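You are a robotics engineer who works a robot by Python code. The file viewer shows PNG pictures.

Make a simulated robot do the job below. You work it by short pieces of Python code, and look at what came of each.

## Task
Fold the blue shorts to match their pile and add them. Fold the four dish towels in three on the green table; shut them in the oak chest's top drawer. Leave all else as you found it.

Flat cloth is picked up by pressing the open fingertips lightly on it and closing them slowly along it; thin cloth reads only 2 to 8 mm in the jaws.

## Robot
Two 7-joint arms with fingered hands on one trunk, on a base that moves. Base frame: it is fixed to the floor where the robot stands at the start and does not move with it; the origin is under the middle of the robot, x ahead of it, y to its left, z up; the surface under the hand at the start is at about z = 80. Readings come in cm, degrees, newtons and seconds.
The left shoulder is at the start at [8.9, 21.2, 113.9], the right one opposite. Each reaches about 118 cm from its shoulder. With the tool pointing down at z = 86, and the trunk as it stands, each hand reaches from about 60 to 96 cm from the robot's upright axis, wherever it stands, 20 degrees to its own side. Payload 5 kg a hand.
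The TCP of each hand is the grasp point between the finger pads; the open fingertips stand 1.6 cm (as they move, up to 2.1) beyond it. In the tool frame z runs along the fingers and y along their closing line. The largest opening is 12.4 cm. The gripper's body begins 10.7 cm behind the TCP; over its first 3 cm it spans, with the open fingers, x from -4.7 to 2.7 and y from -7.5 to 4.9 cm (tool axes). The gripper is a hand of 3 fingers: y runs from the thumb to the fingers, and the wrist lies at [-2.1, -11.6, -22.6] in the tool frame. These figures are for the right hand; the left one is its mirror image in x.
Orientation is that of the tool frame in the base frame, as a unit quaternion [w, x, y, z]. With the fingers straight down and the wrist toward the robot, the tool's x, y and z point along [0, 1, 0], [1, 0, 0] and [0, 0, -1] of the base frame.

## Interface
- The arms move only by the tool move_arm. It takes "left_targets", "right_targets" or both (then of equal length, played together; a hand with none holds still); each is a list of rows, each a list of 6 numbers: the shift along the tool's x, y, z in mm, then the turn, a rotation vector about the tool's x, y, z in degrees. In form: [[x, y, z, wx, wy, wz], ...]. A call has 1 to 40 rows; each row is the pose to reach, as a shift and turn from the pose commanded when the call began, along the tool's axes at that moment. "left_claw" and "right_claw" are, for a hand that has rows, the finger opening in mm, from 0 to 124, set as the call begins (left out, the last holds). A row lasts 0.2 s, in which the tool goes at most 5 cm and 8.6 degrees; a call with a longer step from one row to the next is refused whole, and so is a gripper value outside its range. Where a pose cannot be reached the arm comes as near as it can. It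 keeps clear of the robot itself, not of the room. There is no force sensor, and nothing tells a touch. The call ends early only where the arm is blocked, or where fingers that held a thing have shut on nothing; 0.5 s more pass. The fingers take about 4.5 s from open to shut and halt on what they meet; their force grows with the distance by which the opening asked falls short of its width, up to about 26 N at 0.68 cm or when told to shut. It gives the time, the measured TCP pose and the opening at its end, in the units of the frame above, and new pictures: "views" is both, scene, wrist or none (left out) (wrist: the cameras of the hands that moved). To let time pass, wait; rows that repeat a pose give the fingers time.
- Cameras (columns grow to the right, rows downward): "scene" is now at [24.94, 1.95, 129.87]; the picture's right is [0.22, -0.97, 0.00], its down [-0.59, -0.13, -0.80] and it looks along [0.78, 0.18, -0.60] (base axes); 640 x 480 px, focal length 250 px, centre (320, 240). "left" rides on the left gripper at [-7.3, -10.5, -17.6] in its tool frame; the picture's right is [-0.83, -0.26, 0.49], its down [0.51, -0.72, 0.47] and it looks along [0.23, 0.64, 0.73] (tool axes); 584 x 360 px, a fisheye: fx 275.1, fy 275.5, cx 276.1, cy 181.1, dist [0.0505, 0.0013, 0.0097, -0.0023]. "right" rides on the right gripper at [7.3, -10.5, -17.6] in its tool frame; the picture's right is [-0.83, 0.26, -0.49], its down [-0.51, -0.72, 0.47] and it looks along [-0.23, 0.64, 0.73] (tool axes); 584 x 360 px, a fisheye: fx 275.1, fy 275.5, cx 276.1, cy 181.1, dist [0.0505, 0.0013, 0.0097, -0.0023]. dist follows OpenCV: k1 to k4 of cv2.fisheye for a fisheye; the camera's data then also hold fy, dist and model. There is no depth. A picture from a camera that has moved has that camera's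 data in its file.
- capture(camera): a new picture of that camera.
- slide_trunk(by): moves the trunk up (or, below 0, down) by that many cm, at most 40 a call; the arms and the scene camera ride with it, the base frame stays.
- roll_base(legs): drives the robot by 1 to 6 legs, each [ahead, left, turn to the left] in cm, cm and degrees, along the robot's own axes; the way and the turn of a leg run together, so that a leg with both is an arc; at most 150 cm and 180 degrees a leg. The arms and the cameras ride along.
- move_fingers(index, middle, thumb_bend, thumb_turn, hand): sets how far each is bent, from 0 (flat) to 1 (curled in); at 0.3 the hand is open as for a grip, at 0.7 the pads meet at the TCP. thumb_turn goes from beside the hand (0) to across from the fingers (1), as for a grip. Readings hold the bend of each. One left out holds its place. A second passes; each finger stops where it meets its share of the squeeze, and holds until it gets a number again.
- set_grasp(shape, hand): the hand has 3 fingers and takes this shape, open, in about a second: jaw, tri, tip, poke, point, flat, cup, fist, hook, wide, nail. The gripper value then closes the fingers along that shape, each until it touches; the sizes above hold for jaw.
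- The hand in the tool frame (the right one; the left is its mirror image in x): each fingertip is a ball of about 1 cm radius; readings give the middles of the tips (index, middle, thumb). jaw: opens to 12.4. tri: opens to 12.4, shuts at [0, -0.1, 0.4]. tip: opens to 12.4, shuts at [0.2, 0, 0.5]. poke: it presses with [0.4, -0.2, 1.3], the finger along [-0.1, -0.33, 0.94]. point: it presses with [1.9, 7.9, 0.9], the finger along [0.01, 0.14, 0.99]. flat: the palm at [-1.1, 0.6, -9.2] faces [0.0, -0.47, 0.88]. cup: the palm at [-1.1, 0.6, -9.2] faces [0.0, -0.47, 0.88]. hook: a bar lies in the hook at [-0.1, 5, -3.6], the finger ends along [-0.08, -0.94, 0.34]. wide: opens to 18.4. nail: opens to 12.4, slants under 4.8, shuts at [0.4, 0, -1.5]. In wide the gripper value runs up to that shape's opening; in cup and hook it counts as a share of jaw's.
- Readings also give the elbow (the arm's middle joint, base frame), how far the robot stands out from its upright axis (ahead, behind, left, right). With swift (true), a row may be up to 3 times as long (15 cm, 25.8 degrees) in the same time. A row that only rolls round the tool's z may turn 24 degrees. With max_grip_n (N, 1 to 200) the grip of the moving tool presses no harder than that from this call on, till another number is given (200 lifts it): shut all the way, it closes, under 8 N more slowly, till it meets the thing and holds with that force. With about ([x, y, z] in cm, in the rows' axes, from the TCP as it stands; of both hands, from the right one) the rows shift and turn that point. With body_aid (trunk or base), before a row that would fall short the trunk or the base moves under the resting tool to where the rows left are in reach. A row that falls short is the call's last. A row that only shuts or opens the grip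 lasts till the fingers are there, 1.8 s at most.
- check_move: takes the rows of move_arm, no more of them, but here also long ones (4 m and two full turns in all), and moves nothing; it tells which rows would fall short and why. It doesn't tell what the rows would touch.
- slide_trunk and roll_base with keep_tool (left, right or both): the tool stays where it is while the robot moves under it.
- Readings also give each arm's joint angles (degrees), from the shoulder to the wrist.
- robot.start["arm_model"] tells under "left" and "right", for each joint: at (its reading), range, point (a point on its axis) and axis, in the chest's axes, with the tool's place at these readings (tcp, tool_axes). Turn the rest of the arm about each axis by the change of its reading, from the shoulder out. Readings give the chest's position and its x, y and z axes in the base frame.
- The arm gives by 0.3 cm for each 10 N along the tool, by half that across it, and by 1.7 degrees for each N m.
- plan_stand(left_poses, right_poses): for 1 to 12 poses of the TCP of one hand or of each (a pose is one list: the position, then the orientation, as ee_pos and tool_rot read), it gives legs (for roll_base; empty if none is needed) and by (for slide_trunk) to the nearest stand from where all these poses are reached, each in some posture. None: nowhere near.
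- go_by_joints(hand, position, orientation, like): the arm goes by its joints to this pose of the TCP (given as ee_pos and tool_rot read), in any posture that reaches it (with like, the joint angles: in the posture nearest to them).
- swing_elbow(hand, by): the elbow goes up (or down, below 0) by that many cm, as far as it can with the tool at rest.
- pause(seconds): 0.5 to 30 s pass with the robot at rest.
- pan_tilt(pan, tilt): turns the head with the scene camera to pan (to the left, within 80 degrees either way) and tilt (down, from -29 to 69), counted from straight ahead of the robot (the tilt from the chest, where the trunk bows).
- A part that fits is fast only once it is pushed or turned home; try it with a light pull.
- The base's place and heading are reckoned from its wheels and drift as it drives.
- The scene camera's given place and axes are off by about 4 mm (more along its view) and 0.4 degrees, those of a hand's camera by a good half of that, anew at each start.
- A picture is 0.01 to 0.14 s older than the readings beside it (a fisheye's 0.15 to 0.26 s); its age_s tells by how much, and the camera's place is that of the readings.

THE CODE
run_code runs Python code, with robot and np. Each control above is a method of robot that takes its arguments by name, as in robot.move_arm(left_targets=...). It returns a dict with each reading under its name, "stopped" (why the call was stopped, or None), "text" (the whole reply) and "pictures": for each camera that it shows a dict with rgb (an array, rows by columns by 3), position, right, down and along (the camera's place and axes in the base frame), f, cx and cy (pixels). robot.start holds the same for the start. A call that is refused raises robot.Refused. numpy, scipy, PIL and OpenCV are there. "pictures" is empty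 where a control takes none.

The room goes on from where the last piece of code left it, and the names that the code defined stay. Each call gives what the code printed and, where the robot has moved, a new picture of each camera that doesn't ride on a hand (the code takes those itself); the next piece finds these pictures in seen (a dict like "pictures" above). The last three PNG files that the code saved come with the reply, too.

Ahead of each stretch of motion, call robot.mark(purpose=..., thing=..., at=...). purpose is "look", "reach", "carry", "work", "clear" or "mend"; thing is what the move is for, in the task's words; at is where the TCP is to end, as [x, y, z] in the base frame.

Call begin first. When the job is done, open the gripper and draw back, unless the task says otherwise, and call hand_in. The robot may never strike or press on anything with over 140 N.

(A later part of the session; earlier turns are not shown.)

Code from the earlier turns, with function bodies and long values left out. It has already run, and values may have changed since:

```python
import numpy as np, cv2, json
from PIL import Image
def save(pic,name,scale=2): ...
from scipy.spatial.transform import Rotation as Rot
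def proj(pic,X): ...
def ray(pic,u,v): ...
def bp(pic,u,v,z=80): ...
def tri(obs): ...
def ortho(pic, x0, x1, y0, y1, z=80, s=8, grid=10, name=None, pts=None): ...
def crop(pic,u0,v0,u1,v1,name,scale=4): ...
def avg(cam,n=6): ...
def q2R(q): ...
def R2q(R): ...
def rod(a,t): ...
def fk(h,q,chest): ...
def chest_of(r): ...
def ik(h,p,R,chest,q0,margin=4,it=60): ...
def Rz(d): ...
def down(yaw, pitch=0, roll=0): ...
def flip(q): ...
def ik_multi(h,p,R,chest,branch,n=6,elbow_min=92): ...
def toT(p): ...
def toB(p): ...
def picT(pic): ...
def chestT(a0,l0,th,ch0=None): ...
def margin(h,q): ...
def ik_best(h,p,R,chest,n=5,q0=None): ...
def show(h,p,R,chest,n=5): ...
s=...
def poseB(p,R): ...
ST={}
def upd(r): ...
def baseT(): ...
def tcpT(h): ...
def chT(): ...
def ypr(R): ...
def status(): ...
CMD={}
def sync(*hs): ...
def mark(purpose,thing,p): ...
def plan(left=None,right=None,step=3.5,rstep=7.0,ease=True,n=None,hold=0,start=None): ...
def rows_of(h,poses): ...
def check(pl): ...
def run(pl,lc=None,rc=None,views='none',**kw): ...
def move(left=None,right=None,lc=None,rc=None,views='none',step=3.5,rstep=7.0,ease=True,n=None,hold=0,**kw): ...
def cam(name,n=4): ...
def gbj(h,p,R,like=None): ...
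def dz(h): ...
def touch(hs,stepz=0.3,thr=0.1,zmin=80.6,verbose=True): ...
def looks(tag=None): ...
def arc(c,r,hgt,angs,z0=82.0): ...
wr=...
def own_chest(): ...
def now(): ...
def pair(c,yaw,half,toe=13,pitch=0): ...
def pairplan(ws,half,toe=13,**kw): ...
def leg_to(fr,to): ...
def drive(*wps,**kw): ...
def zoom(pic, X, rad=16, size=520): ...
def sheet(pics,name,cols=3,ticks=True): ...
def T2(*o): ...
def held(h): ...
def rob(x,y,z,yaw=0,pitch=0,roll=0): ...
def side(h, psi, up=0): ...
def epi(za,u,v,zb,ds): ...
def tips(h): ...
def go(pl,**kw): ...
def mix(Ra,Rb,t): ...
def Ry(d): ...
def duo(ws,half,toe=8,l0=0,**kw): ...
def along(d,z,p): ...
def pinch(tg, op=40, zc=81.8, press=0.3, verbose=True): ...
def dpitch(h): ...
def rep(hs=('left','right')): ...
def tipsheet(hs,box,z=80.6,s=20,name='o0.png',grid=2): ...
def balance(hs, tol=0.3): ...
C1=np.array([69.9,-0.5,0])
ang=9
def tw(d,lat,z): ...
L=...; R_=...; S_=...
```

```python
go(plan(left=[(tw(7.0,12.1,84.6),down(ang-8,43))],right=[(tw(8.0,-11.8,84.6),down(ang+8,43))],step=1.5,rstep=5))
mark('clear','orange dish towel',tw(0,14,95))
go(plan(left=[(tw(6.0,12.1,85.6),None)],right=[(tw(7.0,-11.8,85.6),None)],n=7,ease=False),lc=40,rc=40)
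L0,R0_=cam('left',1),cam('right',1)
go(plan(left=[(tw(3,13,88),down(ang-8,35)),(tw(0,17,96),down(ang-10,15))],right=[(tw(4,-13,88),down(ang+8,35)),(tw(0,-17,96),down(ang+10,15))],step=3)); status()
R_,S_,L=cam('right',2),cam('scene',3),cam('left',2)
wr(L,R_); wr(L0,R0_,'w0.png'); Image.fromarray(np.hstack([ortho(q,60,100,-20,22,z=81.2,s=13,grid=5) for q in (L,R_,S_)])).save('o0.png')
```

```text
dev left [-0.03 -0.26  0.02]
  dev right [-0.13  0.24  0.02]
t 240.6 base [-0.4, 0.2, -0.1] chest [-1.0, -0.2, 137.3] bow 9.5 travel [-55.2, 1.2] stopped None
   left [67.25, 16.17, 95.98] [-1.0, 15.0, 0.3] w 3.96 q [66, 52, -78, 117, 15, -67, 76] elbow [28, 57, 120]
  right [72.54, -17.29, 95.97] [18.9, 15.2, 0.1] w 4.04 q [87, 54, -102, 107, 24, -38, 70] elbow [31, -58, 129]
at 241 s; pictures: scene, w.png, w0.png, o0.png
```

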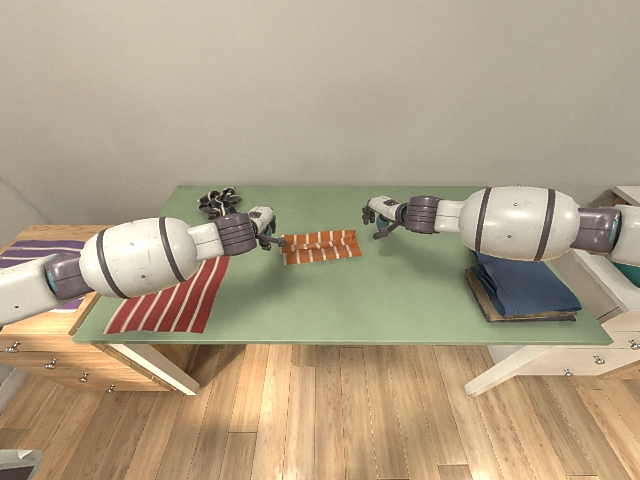

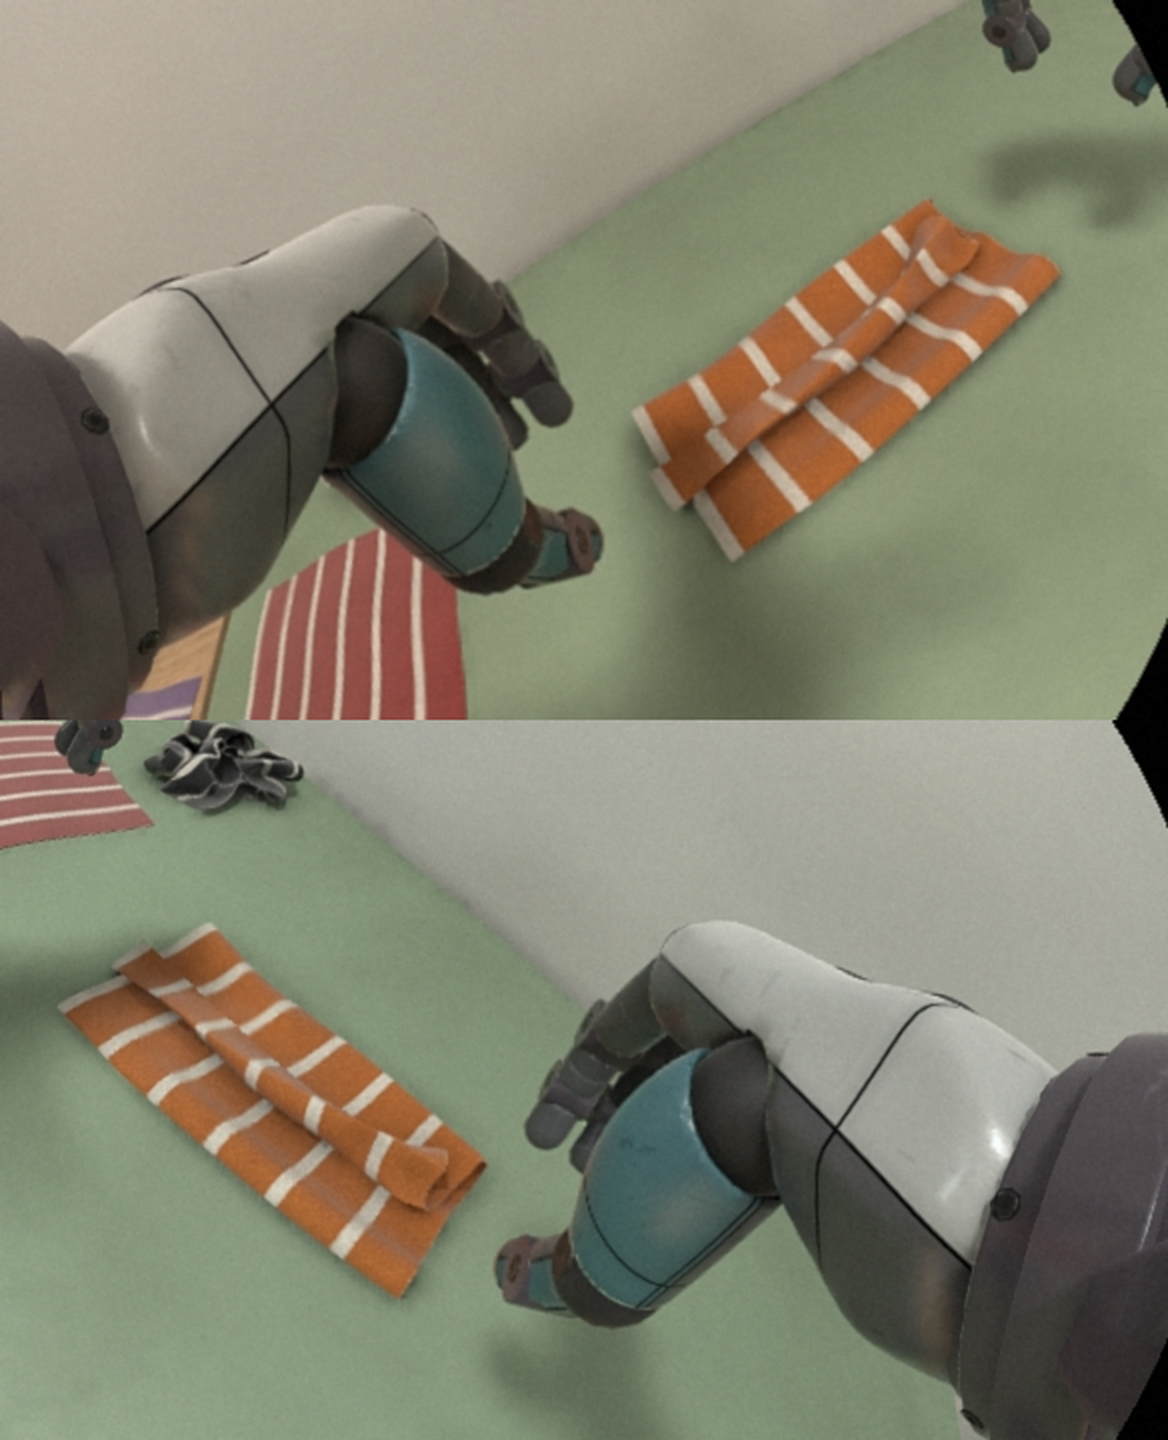

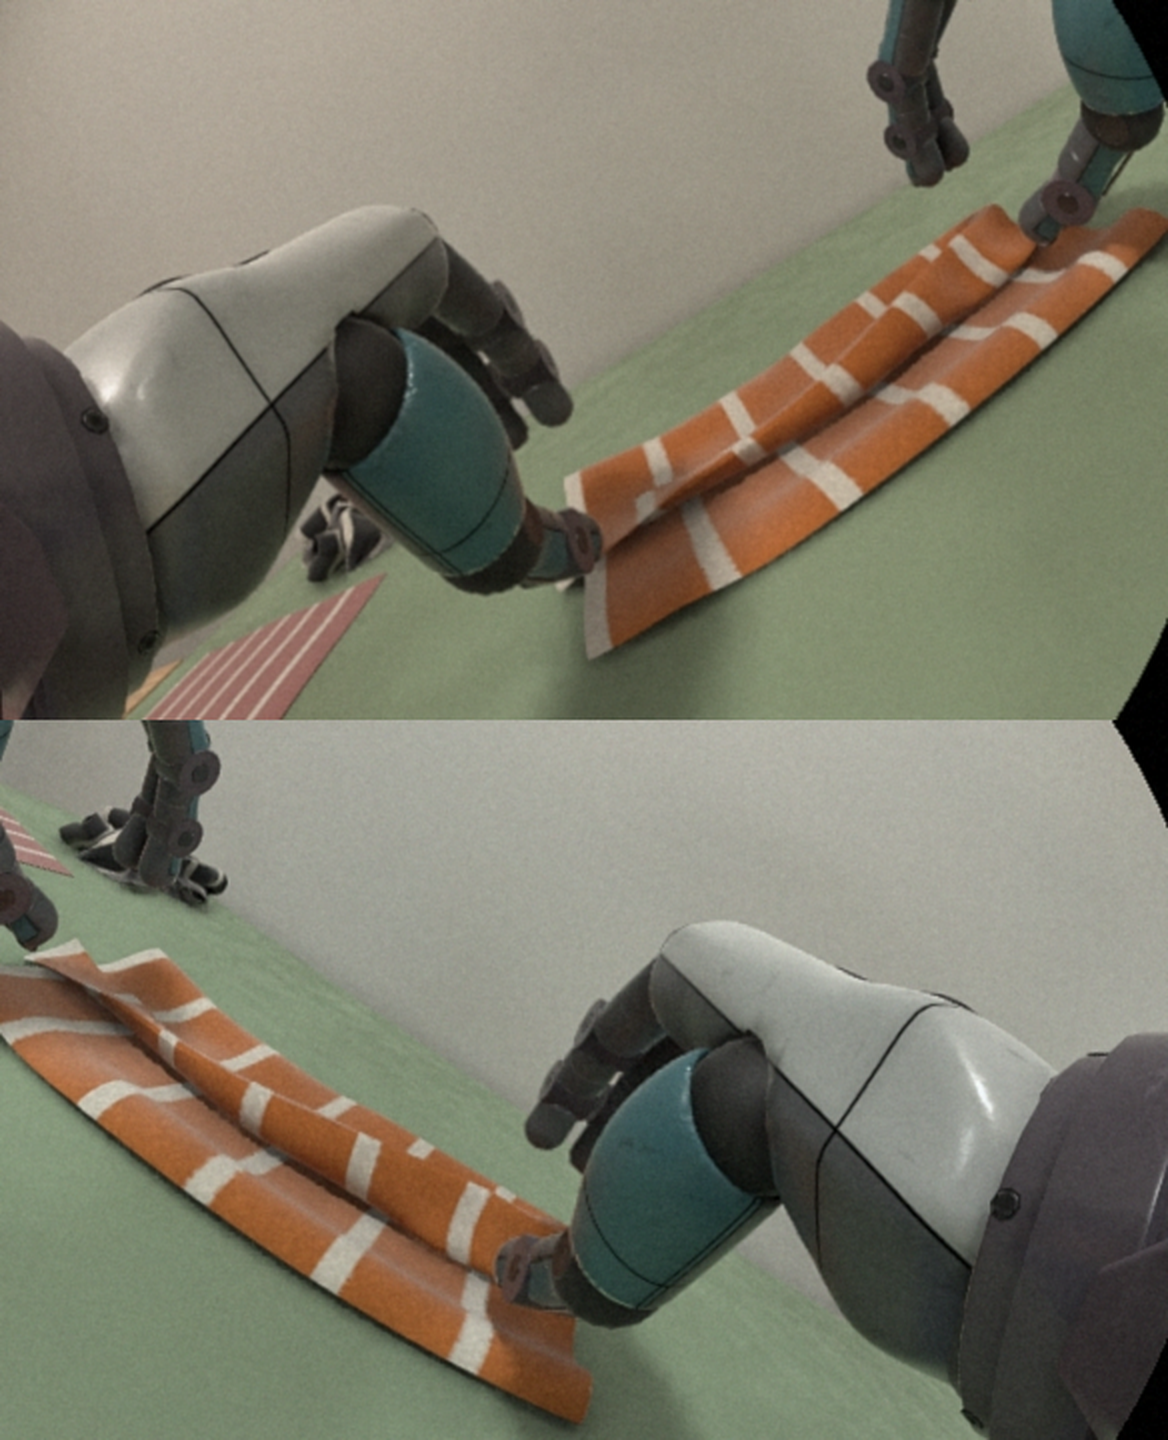

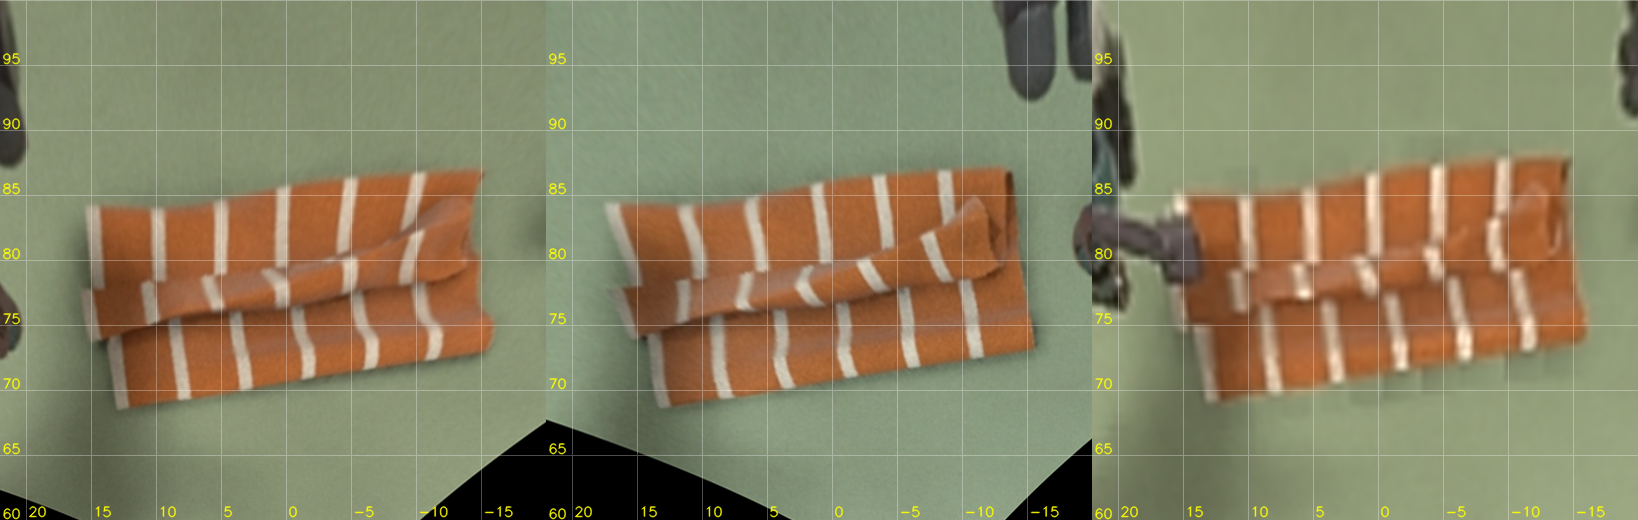

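```python
def tip2tcp(tip,R,op): return np.array(tip,float)-R@np.array([0,op/20+1,0.52])
sync()
u=Rz(9)@np.array([1,0,0.]); RL,RR=down(1,-25),down(17,-25)
tl,tr=np.array([80.7,10.8,0]),np.array([83.7,-8.2,0])
def W(t,R,seq,dz0=0): return [(tip2tcp(t+u*d+[0,0,z+dz0],R,60),R) for d,z in seq]
mark('mend','orange dish towel',tip2tcp(tl+[0,0,82],RL,60))
go(plan(left=W(tl,RL,[(0.5,87),(0,82.0)]),right=W(tr,RR,[(0.5,87),(0,82.0)],0.15),step=2.5),lc=60,rc=60); rep()
wr(cam('left',1),cam('right',1),'w0.png')
go(plan(left=W(tl,RL,[(-3,82.1),(-6,82.8),(-9,83.6),(-11,87)]),right=W(tr,RR,[(-3,82.1),(-6,82.8),(-9,83.6),(-11,87)],0.15),step=1.2))
R_,S_,L=cam('right',2),cam('scene',3),cam('left',2)
wr(L,R_); Image.fromarray(np.hstack([ortho(q,60,100,-20,22,z=81.2,s=13,grid=5) for q in (L,R_,S_)])).save('o0.png')
```

```text
left z 84.14 dz -0.02 dpitch -0.12 w 5.92 tips y,z [(3.9, 0.48), (3.93, 0.48), (-4.11, 0.4)]
    right z 84.25 dz -0.06 dpitch -0.07 w 5.72 tips y,z [(3.87, 0.47), (3.9, 0.5), (-3.99, 0.32)]
at 247 s; pictures: scene, w0.png, w.png, o0.png
```

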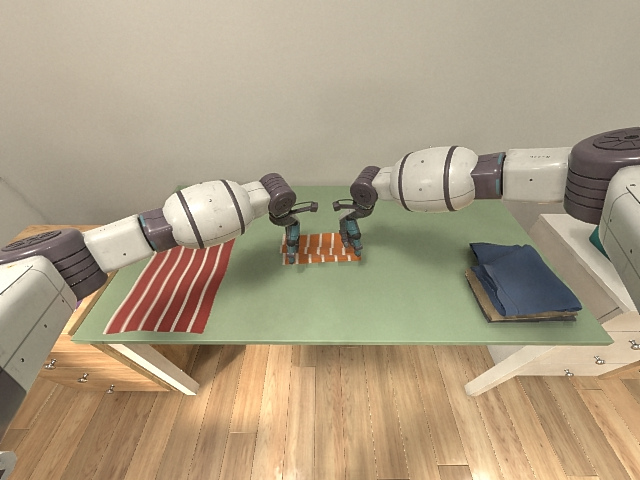

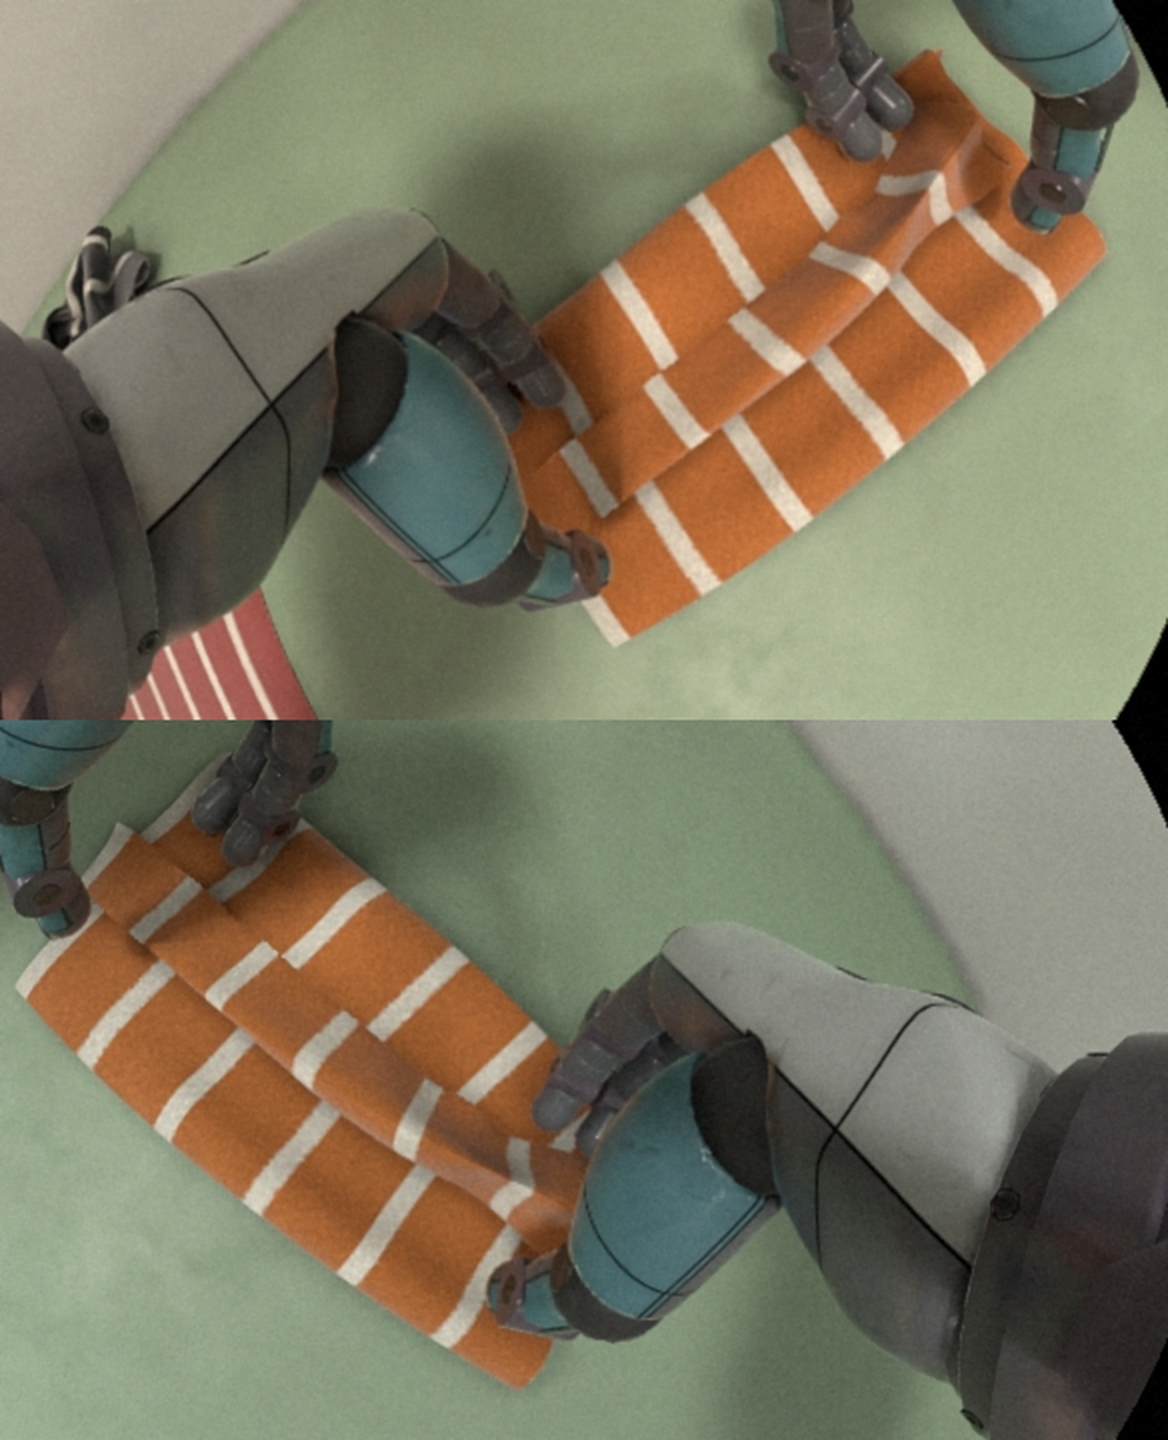

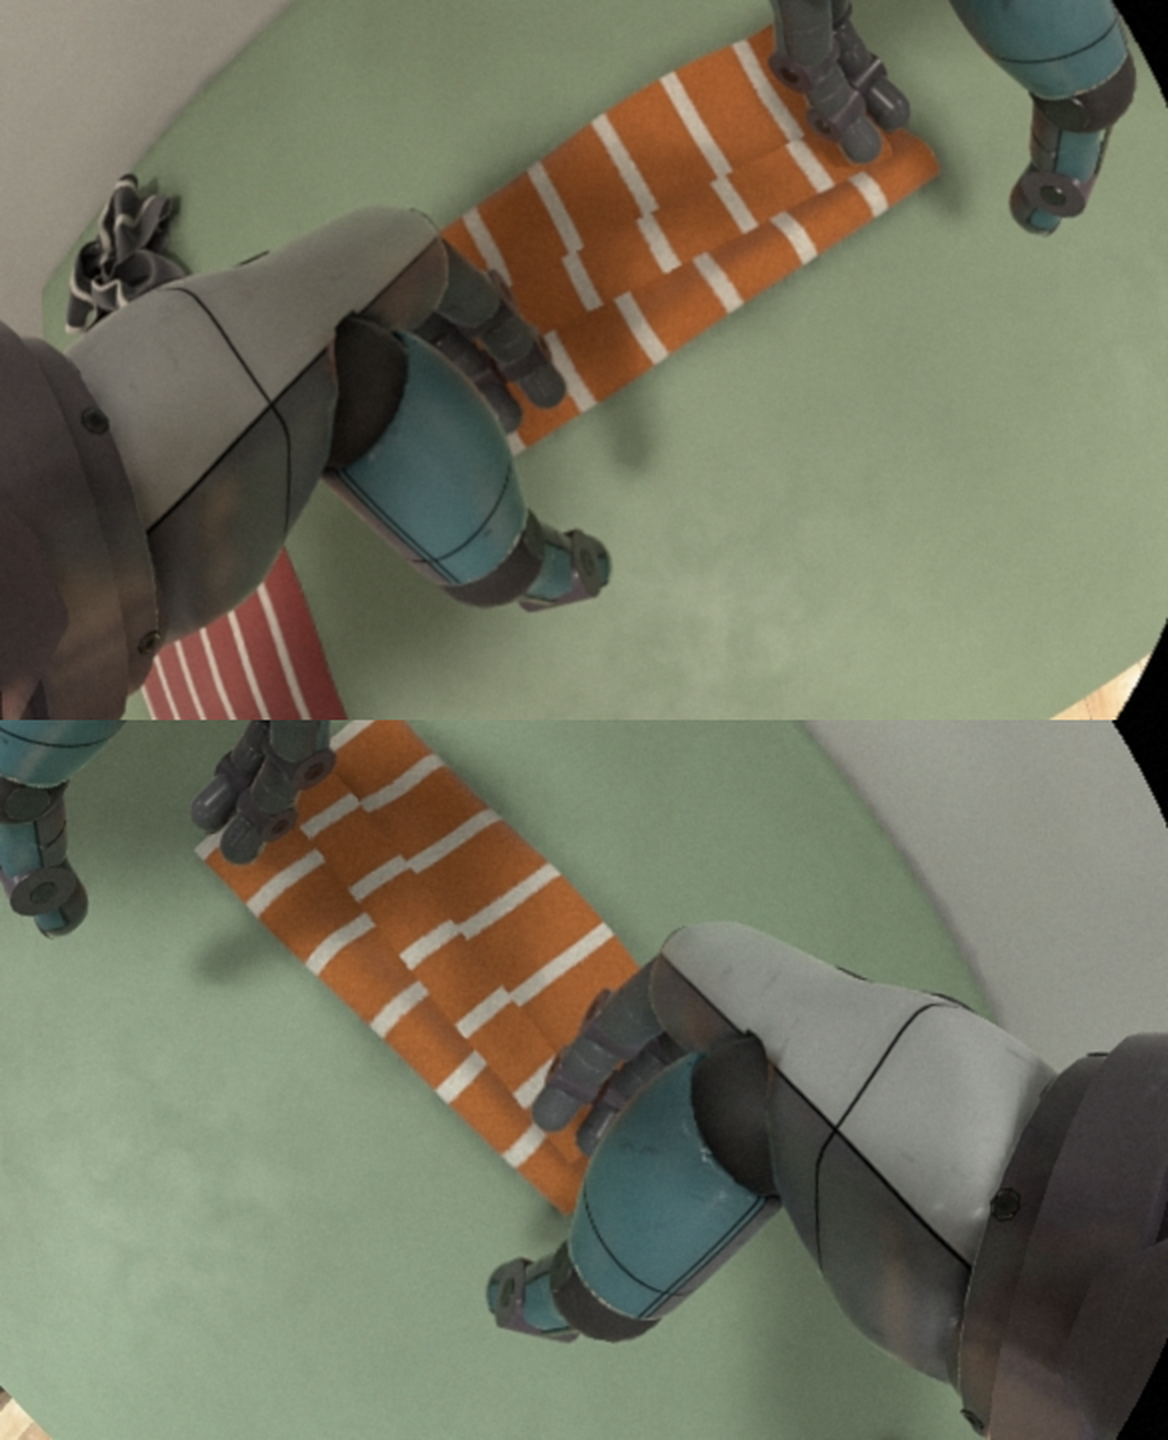

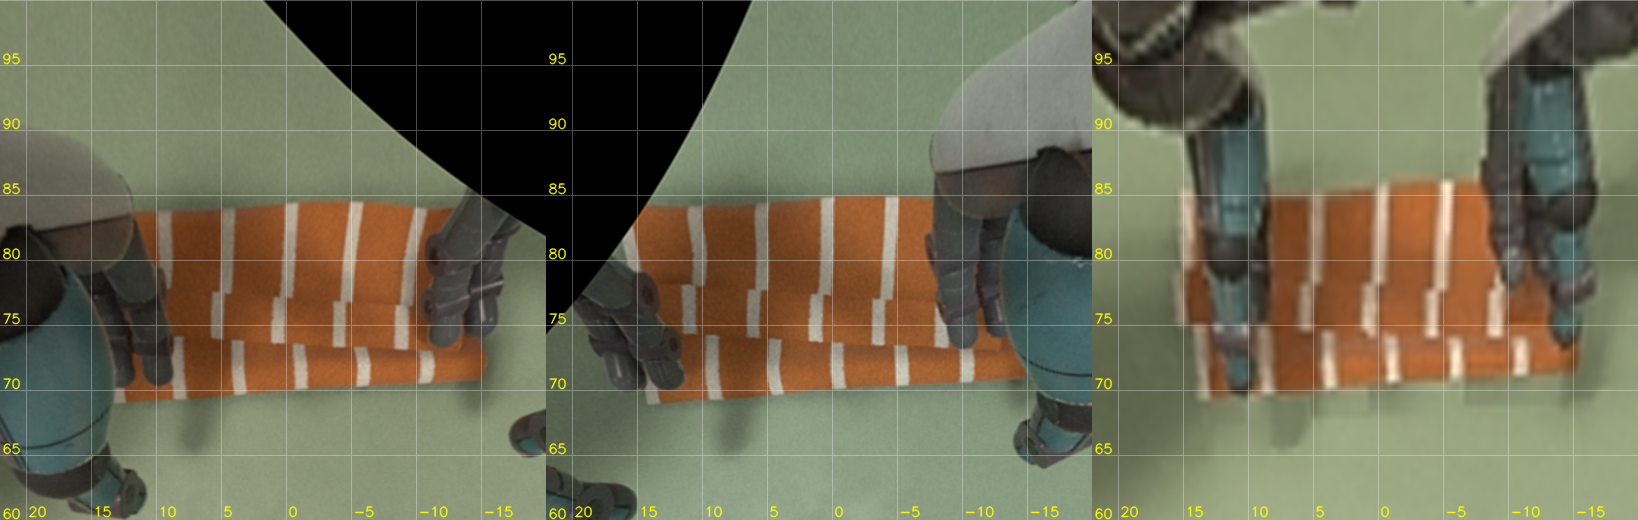

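```python
print(now()); status()
import inspect
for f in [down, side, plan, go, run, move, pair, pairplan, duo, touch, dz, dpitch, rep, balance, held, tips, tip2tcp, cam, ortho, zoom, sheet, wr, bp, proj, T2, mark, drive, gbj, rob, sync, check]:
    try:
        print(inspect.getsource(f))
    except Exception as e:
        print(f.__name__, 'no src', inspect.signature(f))
s=cam('scene',3); save(s,'s0',2)
L=cam('left',3); R=cam('right',3); wr(L,R,'w0')
```

```text
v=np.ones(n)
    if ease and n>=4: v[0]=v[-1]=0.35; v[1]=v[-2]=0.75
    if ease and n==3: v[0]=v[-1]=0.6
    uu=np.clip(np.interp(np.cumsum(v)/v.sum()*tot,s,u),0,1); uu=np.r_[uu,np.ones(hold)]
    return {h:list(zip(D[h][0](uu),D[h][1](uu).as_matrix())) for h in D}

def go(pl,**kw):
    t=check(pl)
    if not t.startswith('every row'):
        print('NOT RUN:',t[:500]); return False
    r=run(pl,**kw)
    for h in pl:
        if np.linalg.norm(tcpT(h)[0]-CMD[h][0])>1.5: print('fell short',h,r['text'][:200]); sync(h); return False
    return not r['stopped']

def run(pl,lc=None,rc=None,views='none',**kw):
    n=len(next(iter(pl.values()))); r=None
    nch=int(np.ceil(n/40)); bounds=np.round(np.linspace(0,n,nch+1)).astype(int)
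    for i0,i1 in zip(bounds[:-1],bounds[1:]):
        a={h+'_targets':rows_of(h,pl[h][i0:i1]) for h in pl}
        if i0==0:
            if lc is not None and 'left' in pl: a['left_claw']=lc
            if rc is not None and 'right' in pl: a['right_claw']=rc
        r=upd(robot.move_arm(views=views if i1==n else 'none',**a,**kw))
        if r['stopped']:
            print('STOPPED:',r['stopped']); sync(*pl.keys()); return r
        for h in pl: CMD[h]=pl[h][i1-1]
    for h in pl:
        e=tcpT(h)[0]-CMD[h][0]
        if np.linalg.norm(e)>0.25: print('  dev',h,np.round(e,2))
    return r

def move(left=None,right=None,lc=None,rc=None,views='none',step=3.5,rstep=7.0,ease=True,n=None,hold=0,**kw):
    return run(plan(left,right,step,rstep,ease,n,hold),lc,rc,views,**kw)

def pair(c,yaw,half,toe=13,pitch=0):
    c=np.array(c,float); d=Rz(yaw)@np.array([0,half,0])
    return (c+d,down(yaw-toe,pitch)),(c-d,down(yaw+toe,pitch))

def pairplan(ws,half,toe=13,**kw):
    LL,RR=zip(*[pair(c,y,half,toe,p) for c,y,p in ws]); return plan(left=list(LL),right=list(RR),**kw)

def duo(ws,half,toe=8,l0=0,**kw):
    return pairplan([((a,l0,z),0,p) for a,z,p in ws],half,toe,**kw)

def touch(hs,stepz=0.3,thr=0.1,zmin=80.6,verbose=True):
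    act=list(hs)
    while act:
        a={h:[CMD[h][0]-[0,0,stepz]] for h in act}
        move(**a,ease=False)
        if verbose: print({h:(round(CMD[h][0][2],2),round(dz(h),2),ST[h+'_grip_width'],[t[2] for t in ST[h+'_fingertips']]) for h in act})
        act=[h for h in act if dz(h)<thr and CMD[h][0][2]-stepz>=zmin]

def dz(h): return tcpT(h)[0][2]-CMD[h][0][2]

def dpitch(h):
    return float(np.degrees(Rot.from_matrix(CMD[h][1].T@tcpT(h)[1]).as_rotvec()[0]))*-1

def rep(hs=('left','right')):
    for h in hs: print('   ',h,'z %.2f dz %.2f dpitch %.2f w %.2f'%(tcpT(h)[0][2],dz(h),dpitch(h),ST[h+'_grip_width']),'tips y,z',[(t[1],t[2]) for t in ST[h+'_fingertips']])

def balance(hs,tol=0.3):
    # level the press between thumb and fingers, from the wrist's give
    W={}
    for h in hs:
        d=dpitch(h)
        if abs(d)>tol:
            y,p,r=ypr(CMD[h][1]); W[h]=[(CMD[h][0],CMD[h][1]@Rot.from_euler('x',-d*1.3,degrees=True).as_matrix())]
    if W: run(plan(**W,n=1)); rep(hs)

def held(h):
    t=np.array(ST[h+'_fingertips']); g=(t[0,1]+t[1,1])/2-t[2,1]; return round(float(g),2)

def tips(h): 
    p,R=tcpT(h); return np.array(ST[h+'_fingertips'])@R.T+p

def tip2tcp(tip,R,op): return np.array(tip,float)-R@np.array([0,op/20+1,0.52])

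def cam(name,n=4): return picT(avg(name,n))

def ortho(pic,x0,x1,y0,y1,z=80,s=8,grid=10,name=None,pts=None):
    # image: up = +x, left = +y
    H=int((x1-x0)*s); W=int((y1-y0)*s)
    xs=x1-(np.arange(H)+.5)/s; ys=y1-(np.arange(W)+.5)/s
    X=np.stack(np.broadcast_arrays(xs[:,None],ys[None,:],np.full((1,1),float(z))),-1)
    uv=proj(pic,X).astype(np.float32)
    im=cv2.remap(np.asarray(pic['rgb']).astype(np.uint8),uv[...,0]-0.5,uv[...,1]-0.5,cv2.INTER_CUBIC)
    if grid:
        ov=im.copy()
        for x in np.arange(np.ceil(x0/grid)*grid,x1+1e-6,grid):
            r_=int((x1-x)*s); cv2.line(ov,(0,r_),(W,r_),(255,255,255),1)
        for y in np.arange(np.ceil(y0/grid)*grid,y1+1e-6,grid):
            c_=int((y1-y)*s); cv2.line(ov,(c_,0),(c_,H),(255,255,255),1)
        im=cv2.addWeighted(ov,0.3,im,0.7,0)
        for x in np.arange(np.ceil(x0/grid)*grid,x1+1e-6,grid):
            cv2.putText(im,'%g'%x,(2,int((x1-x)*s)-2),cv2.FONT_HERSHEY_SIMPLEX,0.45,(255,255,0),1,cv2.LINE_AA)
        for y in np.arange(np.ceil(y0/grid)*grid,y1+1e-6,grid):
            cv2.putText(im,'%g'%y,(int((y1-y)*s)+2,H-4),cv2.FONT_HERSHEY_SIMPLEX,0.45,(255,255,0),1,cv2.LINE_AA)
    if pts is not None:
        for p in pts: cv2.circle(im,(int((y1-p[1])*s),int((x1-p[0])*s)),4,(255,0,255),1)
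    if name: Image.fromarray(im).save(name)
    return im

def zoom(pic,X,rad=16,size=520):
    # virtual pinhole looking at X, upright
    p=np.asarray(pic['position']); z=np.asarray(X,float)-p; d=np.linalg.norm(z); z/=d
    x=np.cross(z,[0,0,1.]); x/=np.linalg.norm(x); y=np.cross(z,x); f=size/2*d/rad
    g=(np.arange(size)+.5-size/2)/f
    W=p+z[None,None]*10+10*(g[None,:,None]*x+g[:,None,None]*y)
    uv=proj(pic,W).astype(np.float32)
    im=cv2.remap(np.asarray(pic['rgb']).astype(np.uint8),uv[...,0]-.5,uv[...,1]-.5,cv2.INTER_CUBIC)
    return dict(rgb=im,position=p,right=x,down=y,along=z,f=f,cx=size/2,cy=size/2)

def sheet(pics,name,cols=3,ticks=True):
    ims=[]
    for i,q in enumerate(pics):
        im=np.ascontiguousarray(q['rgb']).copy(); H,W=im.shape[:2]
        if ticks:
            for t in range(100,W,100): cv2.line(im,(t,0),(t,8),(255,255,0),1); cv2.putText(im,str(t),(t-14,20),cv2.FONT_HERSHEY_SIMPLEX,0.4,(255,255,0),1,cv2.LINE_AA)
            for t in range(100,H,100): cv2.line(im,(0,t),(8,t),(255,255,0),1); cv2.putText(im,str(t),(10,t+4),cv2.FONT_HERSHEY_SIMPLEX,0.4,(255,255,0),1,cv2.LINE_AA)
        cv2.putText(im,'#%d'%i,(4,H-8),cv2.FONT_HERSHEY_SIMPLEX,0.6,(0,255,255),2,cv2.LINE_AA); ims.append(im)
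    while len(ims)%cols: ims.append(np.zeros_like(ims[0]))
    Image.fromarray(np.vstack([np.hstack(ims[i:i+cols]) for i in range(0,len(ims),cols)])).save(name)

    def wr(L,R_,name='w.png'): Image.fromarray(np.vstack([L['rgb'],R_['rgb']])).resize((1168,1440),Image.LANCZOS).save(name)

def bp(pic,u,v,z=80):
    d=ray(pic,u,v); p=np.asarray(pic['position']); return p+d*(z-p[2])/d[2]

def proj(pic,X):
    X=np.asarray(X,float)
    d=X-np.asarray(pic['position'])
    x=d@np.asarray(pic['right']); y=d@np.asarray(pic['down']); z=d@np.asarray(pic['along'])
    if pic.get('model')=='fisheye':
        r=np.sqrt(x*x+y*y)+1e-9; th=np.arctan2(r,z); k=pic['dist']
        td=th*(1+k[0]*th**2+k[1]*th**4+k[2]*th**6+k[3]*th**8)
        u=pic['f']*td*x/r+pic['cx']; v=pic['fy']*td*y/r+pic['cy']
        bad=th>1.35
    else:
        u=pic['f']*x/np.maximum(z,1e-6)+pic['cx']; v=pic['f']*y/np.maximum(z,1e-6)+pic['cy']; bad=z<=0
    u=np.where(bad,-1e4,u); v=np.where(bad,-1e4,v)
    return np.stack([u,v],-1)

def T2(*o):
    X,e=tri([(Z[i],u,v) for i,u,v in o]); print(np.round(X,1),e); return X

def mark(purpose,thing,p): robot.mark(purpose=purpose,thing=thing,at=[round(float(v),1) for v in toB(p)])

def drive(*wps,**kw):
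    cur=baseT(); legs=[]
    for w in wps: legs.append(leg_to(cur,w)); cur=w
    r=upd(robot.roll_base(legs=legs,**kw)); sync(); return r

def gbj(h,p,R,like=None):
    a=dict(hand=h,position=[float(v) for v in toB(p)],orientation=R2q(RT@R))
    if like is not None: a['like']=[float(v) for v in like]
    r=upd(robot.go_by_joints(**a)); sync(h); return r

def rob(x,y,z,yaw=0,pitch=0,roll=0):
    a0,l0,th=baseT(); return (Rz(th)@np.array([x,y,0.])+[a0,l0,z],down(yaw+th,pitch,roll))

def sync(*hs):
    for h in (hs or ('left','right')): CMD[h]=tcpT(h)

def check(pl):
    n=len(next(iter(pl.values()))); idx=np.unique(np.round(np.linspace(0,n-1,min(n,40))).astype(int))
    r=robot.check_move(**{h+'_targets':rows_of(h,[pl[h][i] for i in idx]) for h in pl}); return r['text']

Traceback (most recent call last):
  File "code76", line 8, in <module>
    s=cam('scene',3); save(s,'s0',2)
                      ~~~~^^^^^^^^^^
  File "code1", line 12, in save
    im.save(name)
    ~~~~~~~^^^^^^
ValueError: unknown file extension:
at 247 s; pictures: none, as the robot has not moved
```

```python
print(now()); status()
s=cam('scene',3); save(s,'s0.png',2)
L=cam('left',3); R=cam('right',3); wr(L,R,'w0.png')
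ortho(s,40,122,-40,75,z=80.5,s=10,name='o0.png');
```

```text
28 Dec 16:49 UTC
None
t 246.6 base [-0.4, 0.2, -0.1] chest [-0.9, -0.1, 137.2] bow 9.7 travel [-55.2, 1.2] stopped None
   left [66.4, 9.02, 89.2] [1.0, -25.0, -0.1] w 5.93 q [73, 35, -79, 92, 58, -80, 58] elbow [38, 46, 119]
  right [69.53, -10.92, 89.32] [17.1, -25.1, -0.2] w 5.98 q [97, 32, -114, 86, 80, -56, 42] elbow [43, -44, 134]
at 247 s; pictures: s0.png, w0.png, o0.png
```

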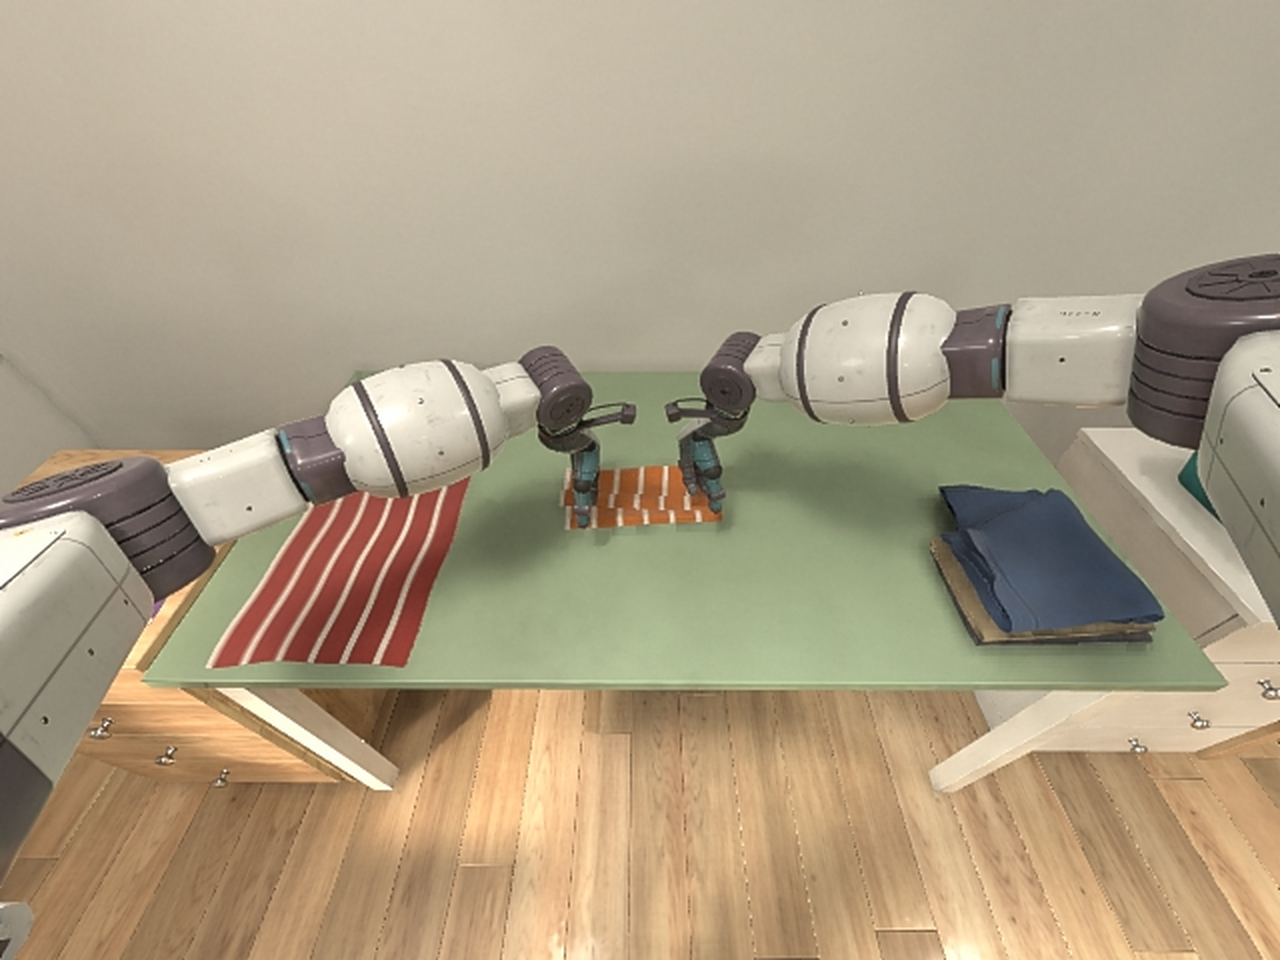

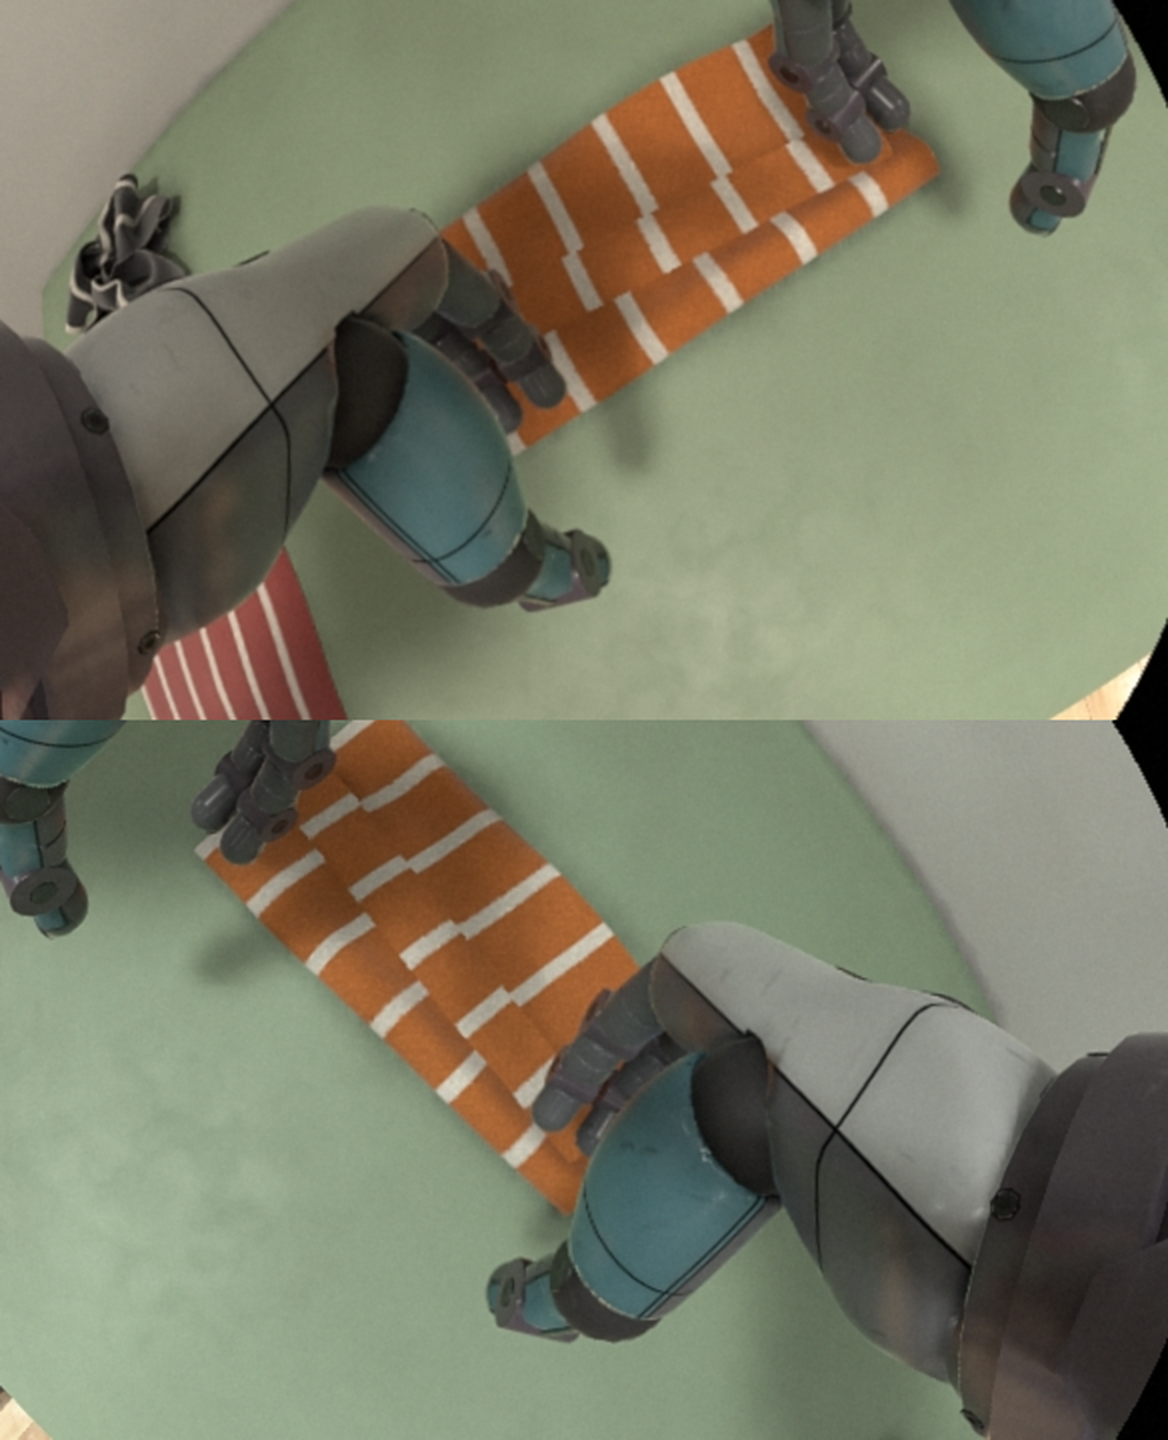

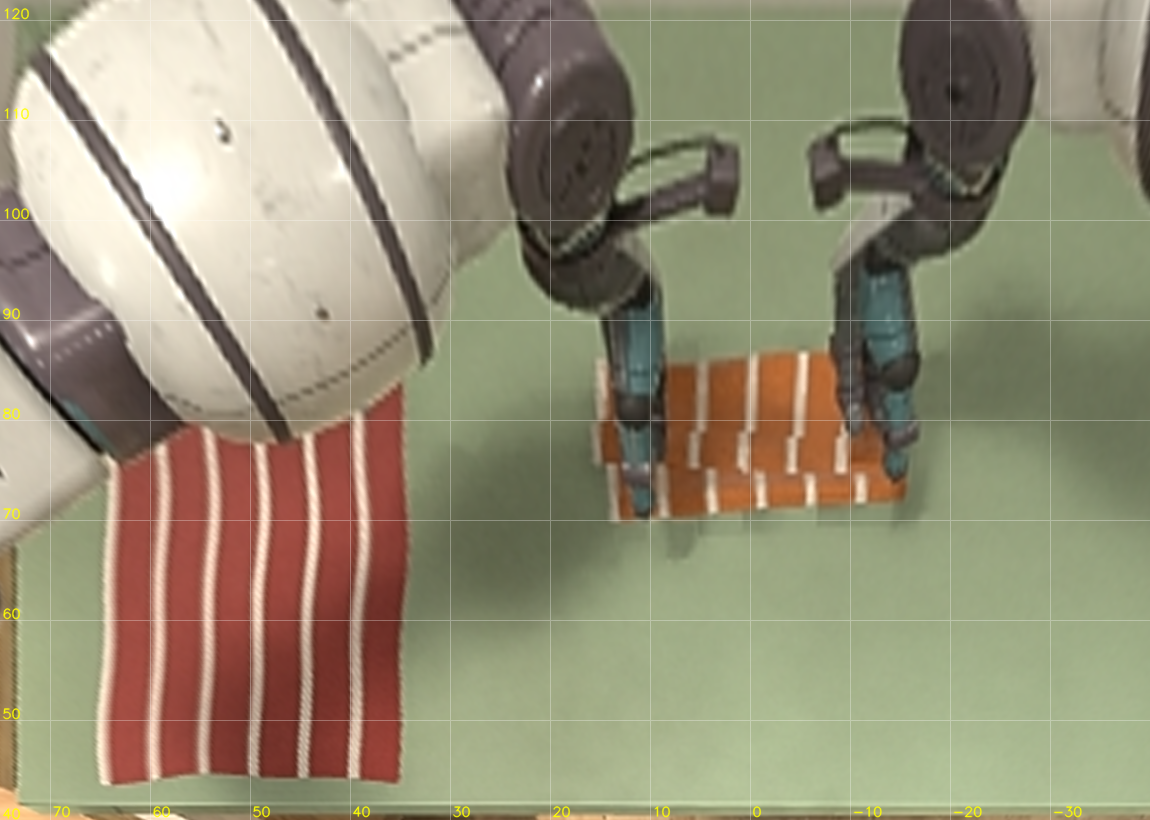

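```python
a=ortho(L,62,92,-20,20,z=80.8,s=22,grid=5); b=ortho(R,62,92,-20,20,z=80.8,s=22,grid=5)
Image.fromarray(np.vstack([a,b])).save('o1.png')
print(ST.keys())
print({k:ST[k] for k in ST if 'stand' in k or 'out' in k})
```

```text
dict_keys(['stopped', 'time', 'left_ee_pos', 'left_tool_rot', 'left_grip_width', 'left_shape', 'left_bend', 'left_fingertips', 'left_joint angles', 'left_elbow', 'right_ee_pos', 'right_tool_rot', 'right_grip_width', 'right_shape', 'right_bend', 'right_fingertips', 'right_joint angles', 'right_elbow', 'trunk travel left (down, up)', 'robot x, y, heading', 'stands out', 'chest position', 'chest axes', 'head pan, tilt', "left joints allow a turn about the tool's z of", "right joints allow a turn about the tool's z of", 'right hand out of reach, approached as far as the arm can'])
{'stands out': [80.0, 26.0, 55.0, 53.0], "left joints allow a turn about the tool's z of": [140.0, -140.0], "right joints allow a turn about the tool's z of": [140.0, -120.0], 'right hand out of reach, approached as far as the arm can': 'row 2 (row 2: the arm would meet the other arm; short by 1.0 cm and 0.0 degrees)'}
at 247 s; pictures: o1.png
```

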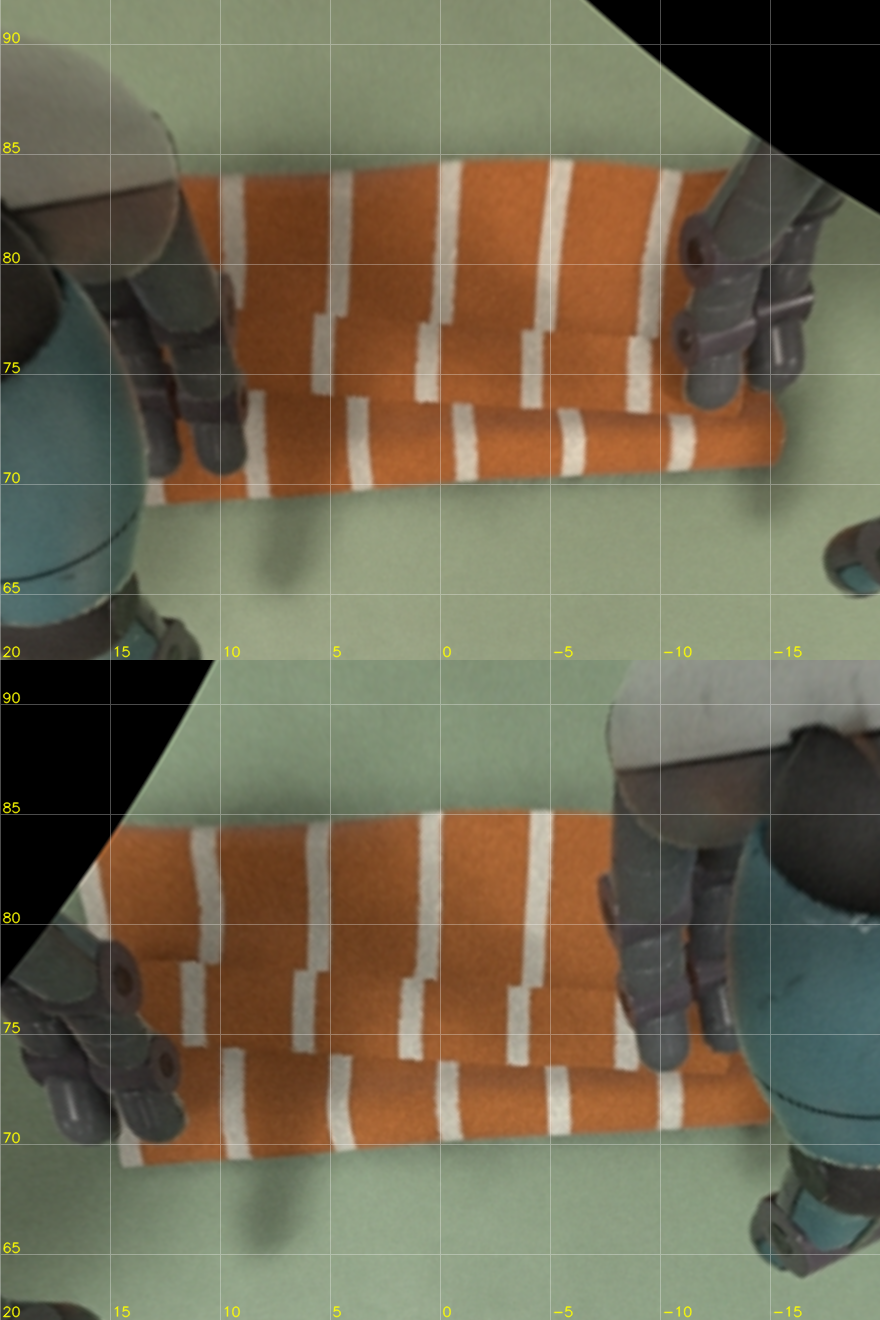

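```python
sync()
gl=np.array([81.7,10.0,81.6]); gr=np.array([82.2,-9.3,81.8])
RL=down(-8,-4); RR=down(11,-4)
mark('reach','orange dish towel',gl)
pl=plan(left=[(gl+[-2,0,6],down(-6,-8)),(gl+[0,0,1.2],RL)],right=[(gr+[-2,0,6],down(12,-8)),(gr+[0,0,1.2],RR)])
print(go(pl,lc=50,rc=50)); rep()
L=cam('left',2); R=cam('right',2); wr(L,R,'w0.png'); print(tips('left'),tips('right'))
```

```text
True
    left z 82.81 dz 0.01 dpitch 0.01 w 4.83 tips y,z [(3.46, 0.5), (3.5, 0.46), (-3.57, 0.37)]
    right z 82.95 dz -0.05 dpitch -0.13 w 4.94 tips y,z [(3.38, 0.5), (3.41, 0.54), (-3.63, 0.31)]
[[85.02068364  8.8164586  82.07234213]
 [85.39380046 11.16750799 82.10317399]
 [78.18785917 10.52447062 82.68927387]] [[ 85.34210782  -7.71968608  82.20991785]
 [ 85.83482574 -10.14009179  82.16232289]
 [ 78.66903088  -9.97116993  82.90242389]]
at 249 s; pictures: scene, w0.png
```

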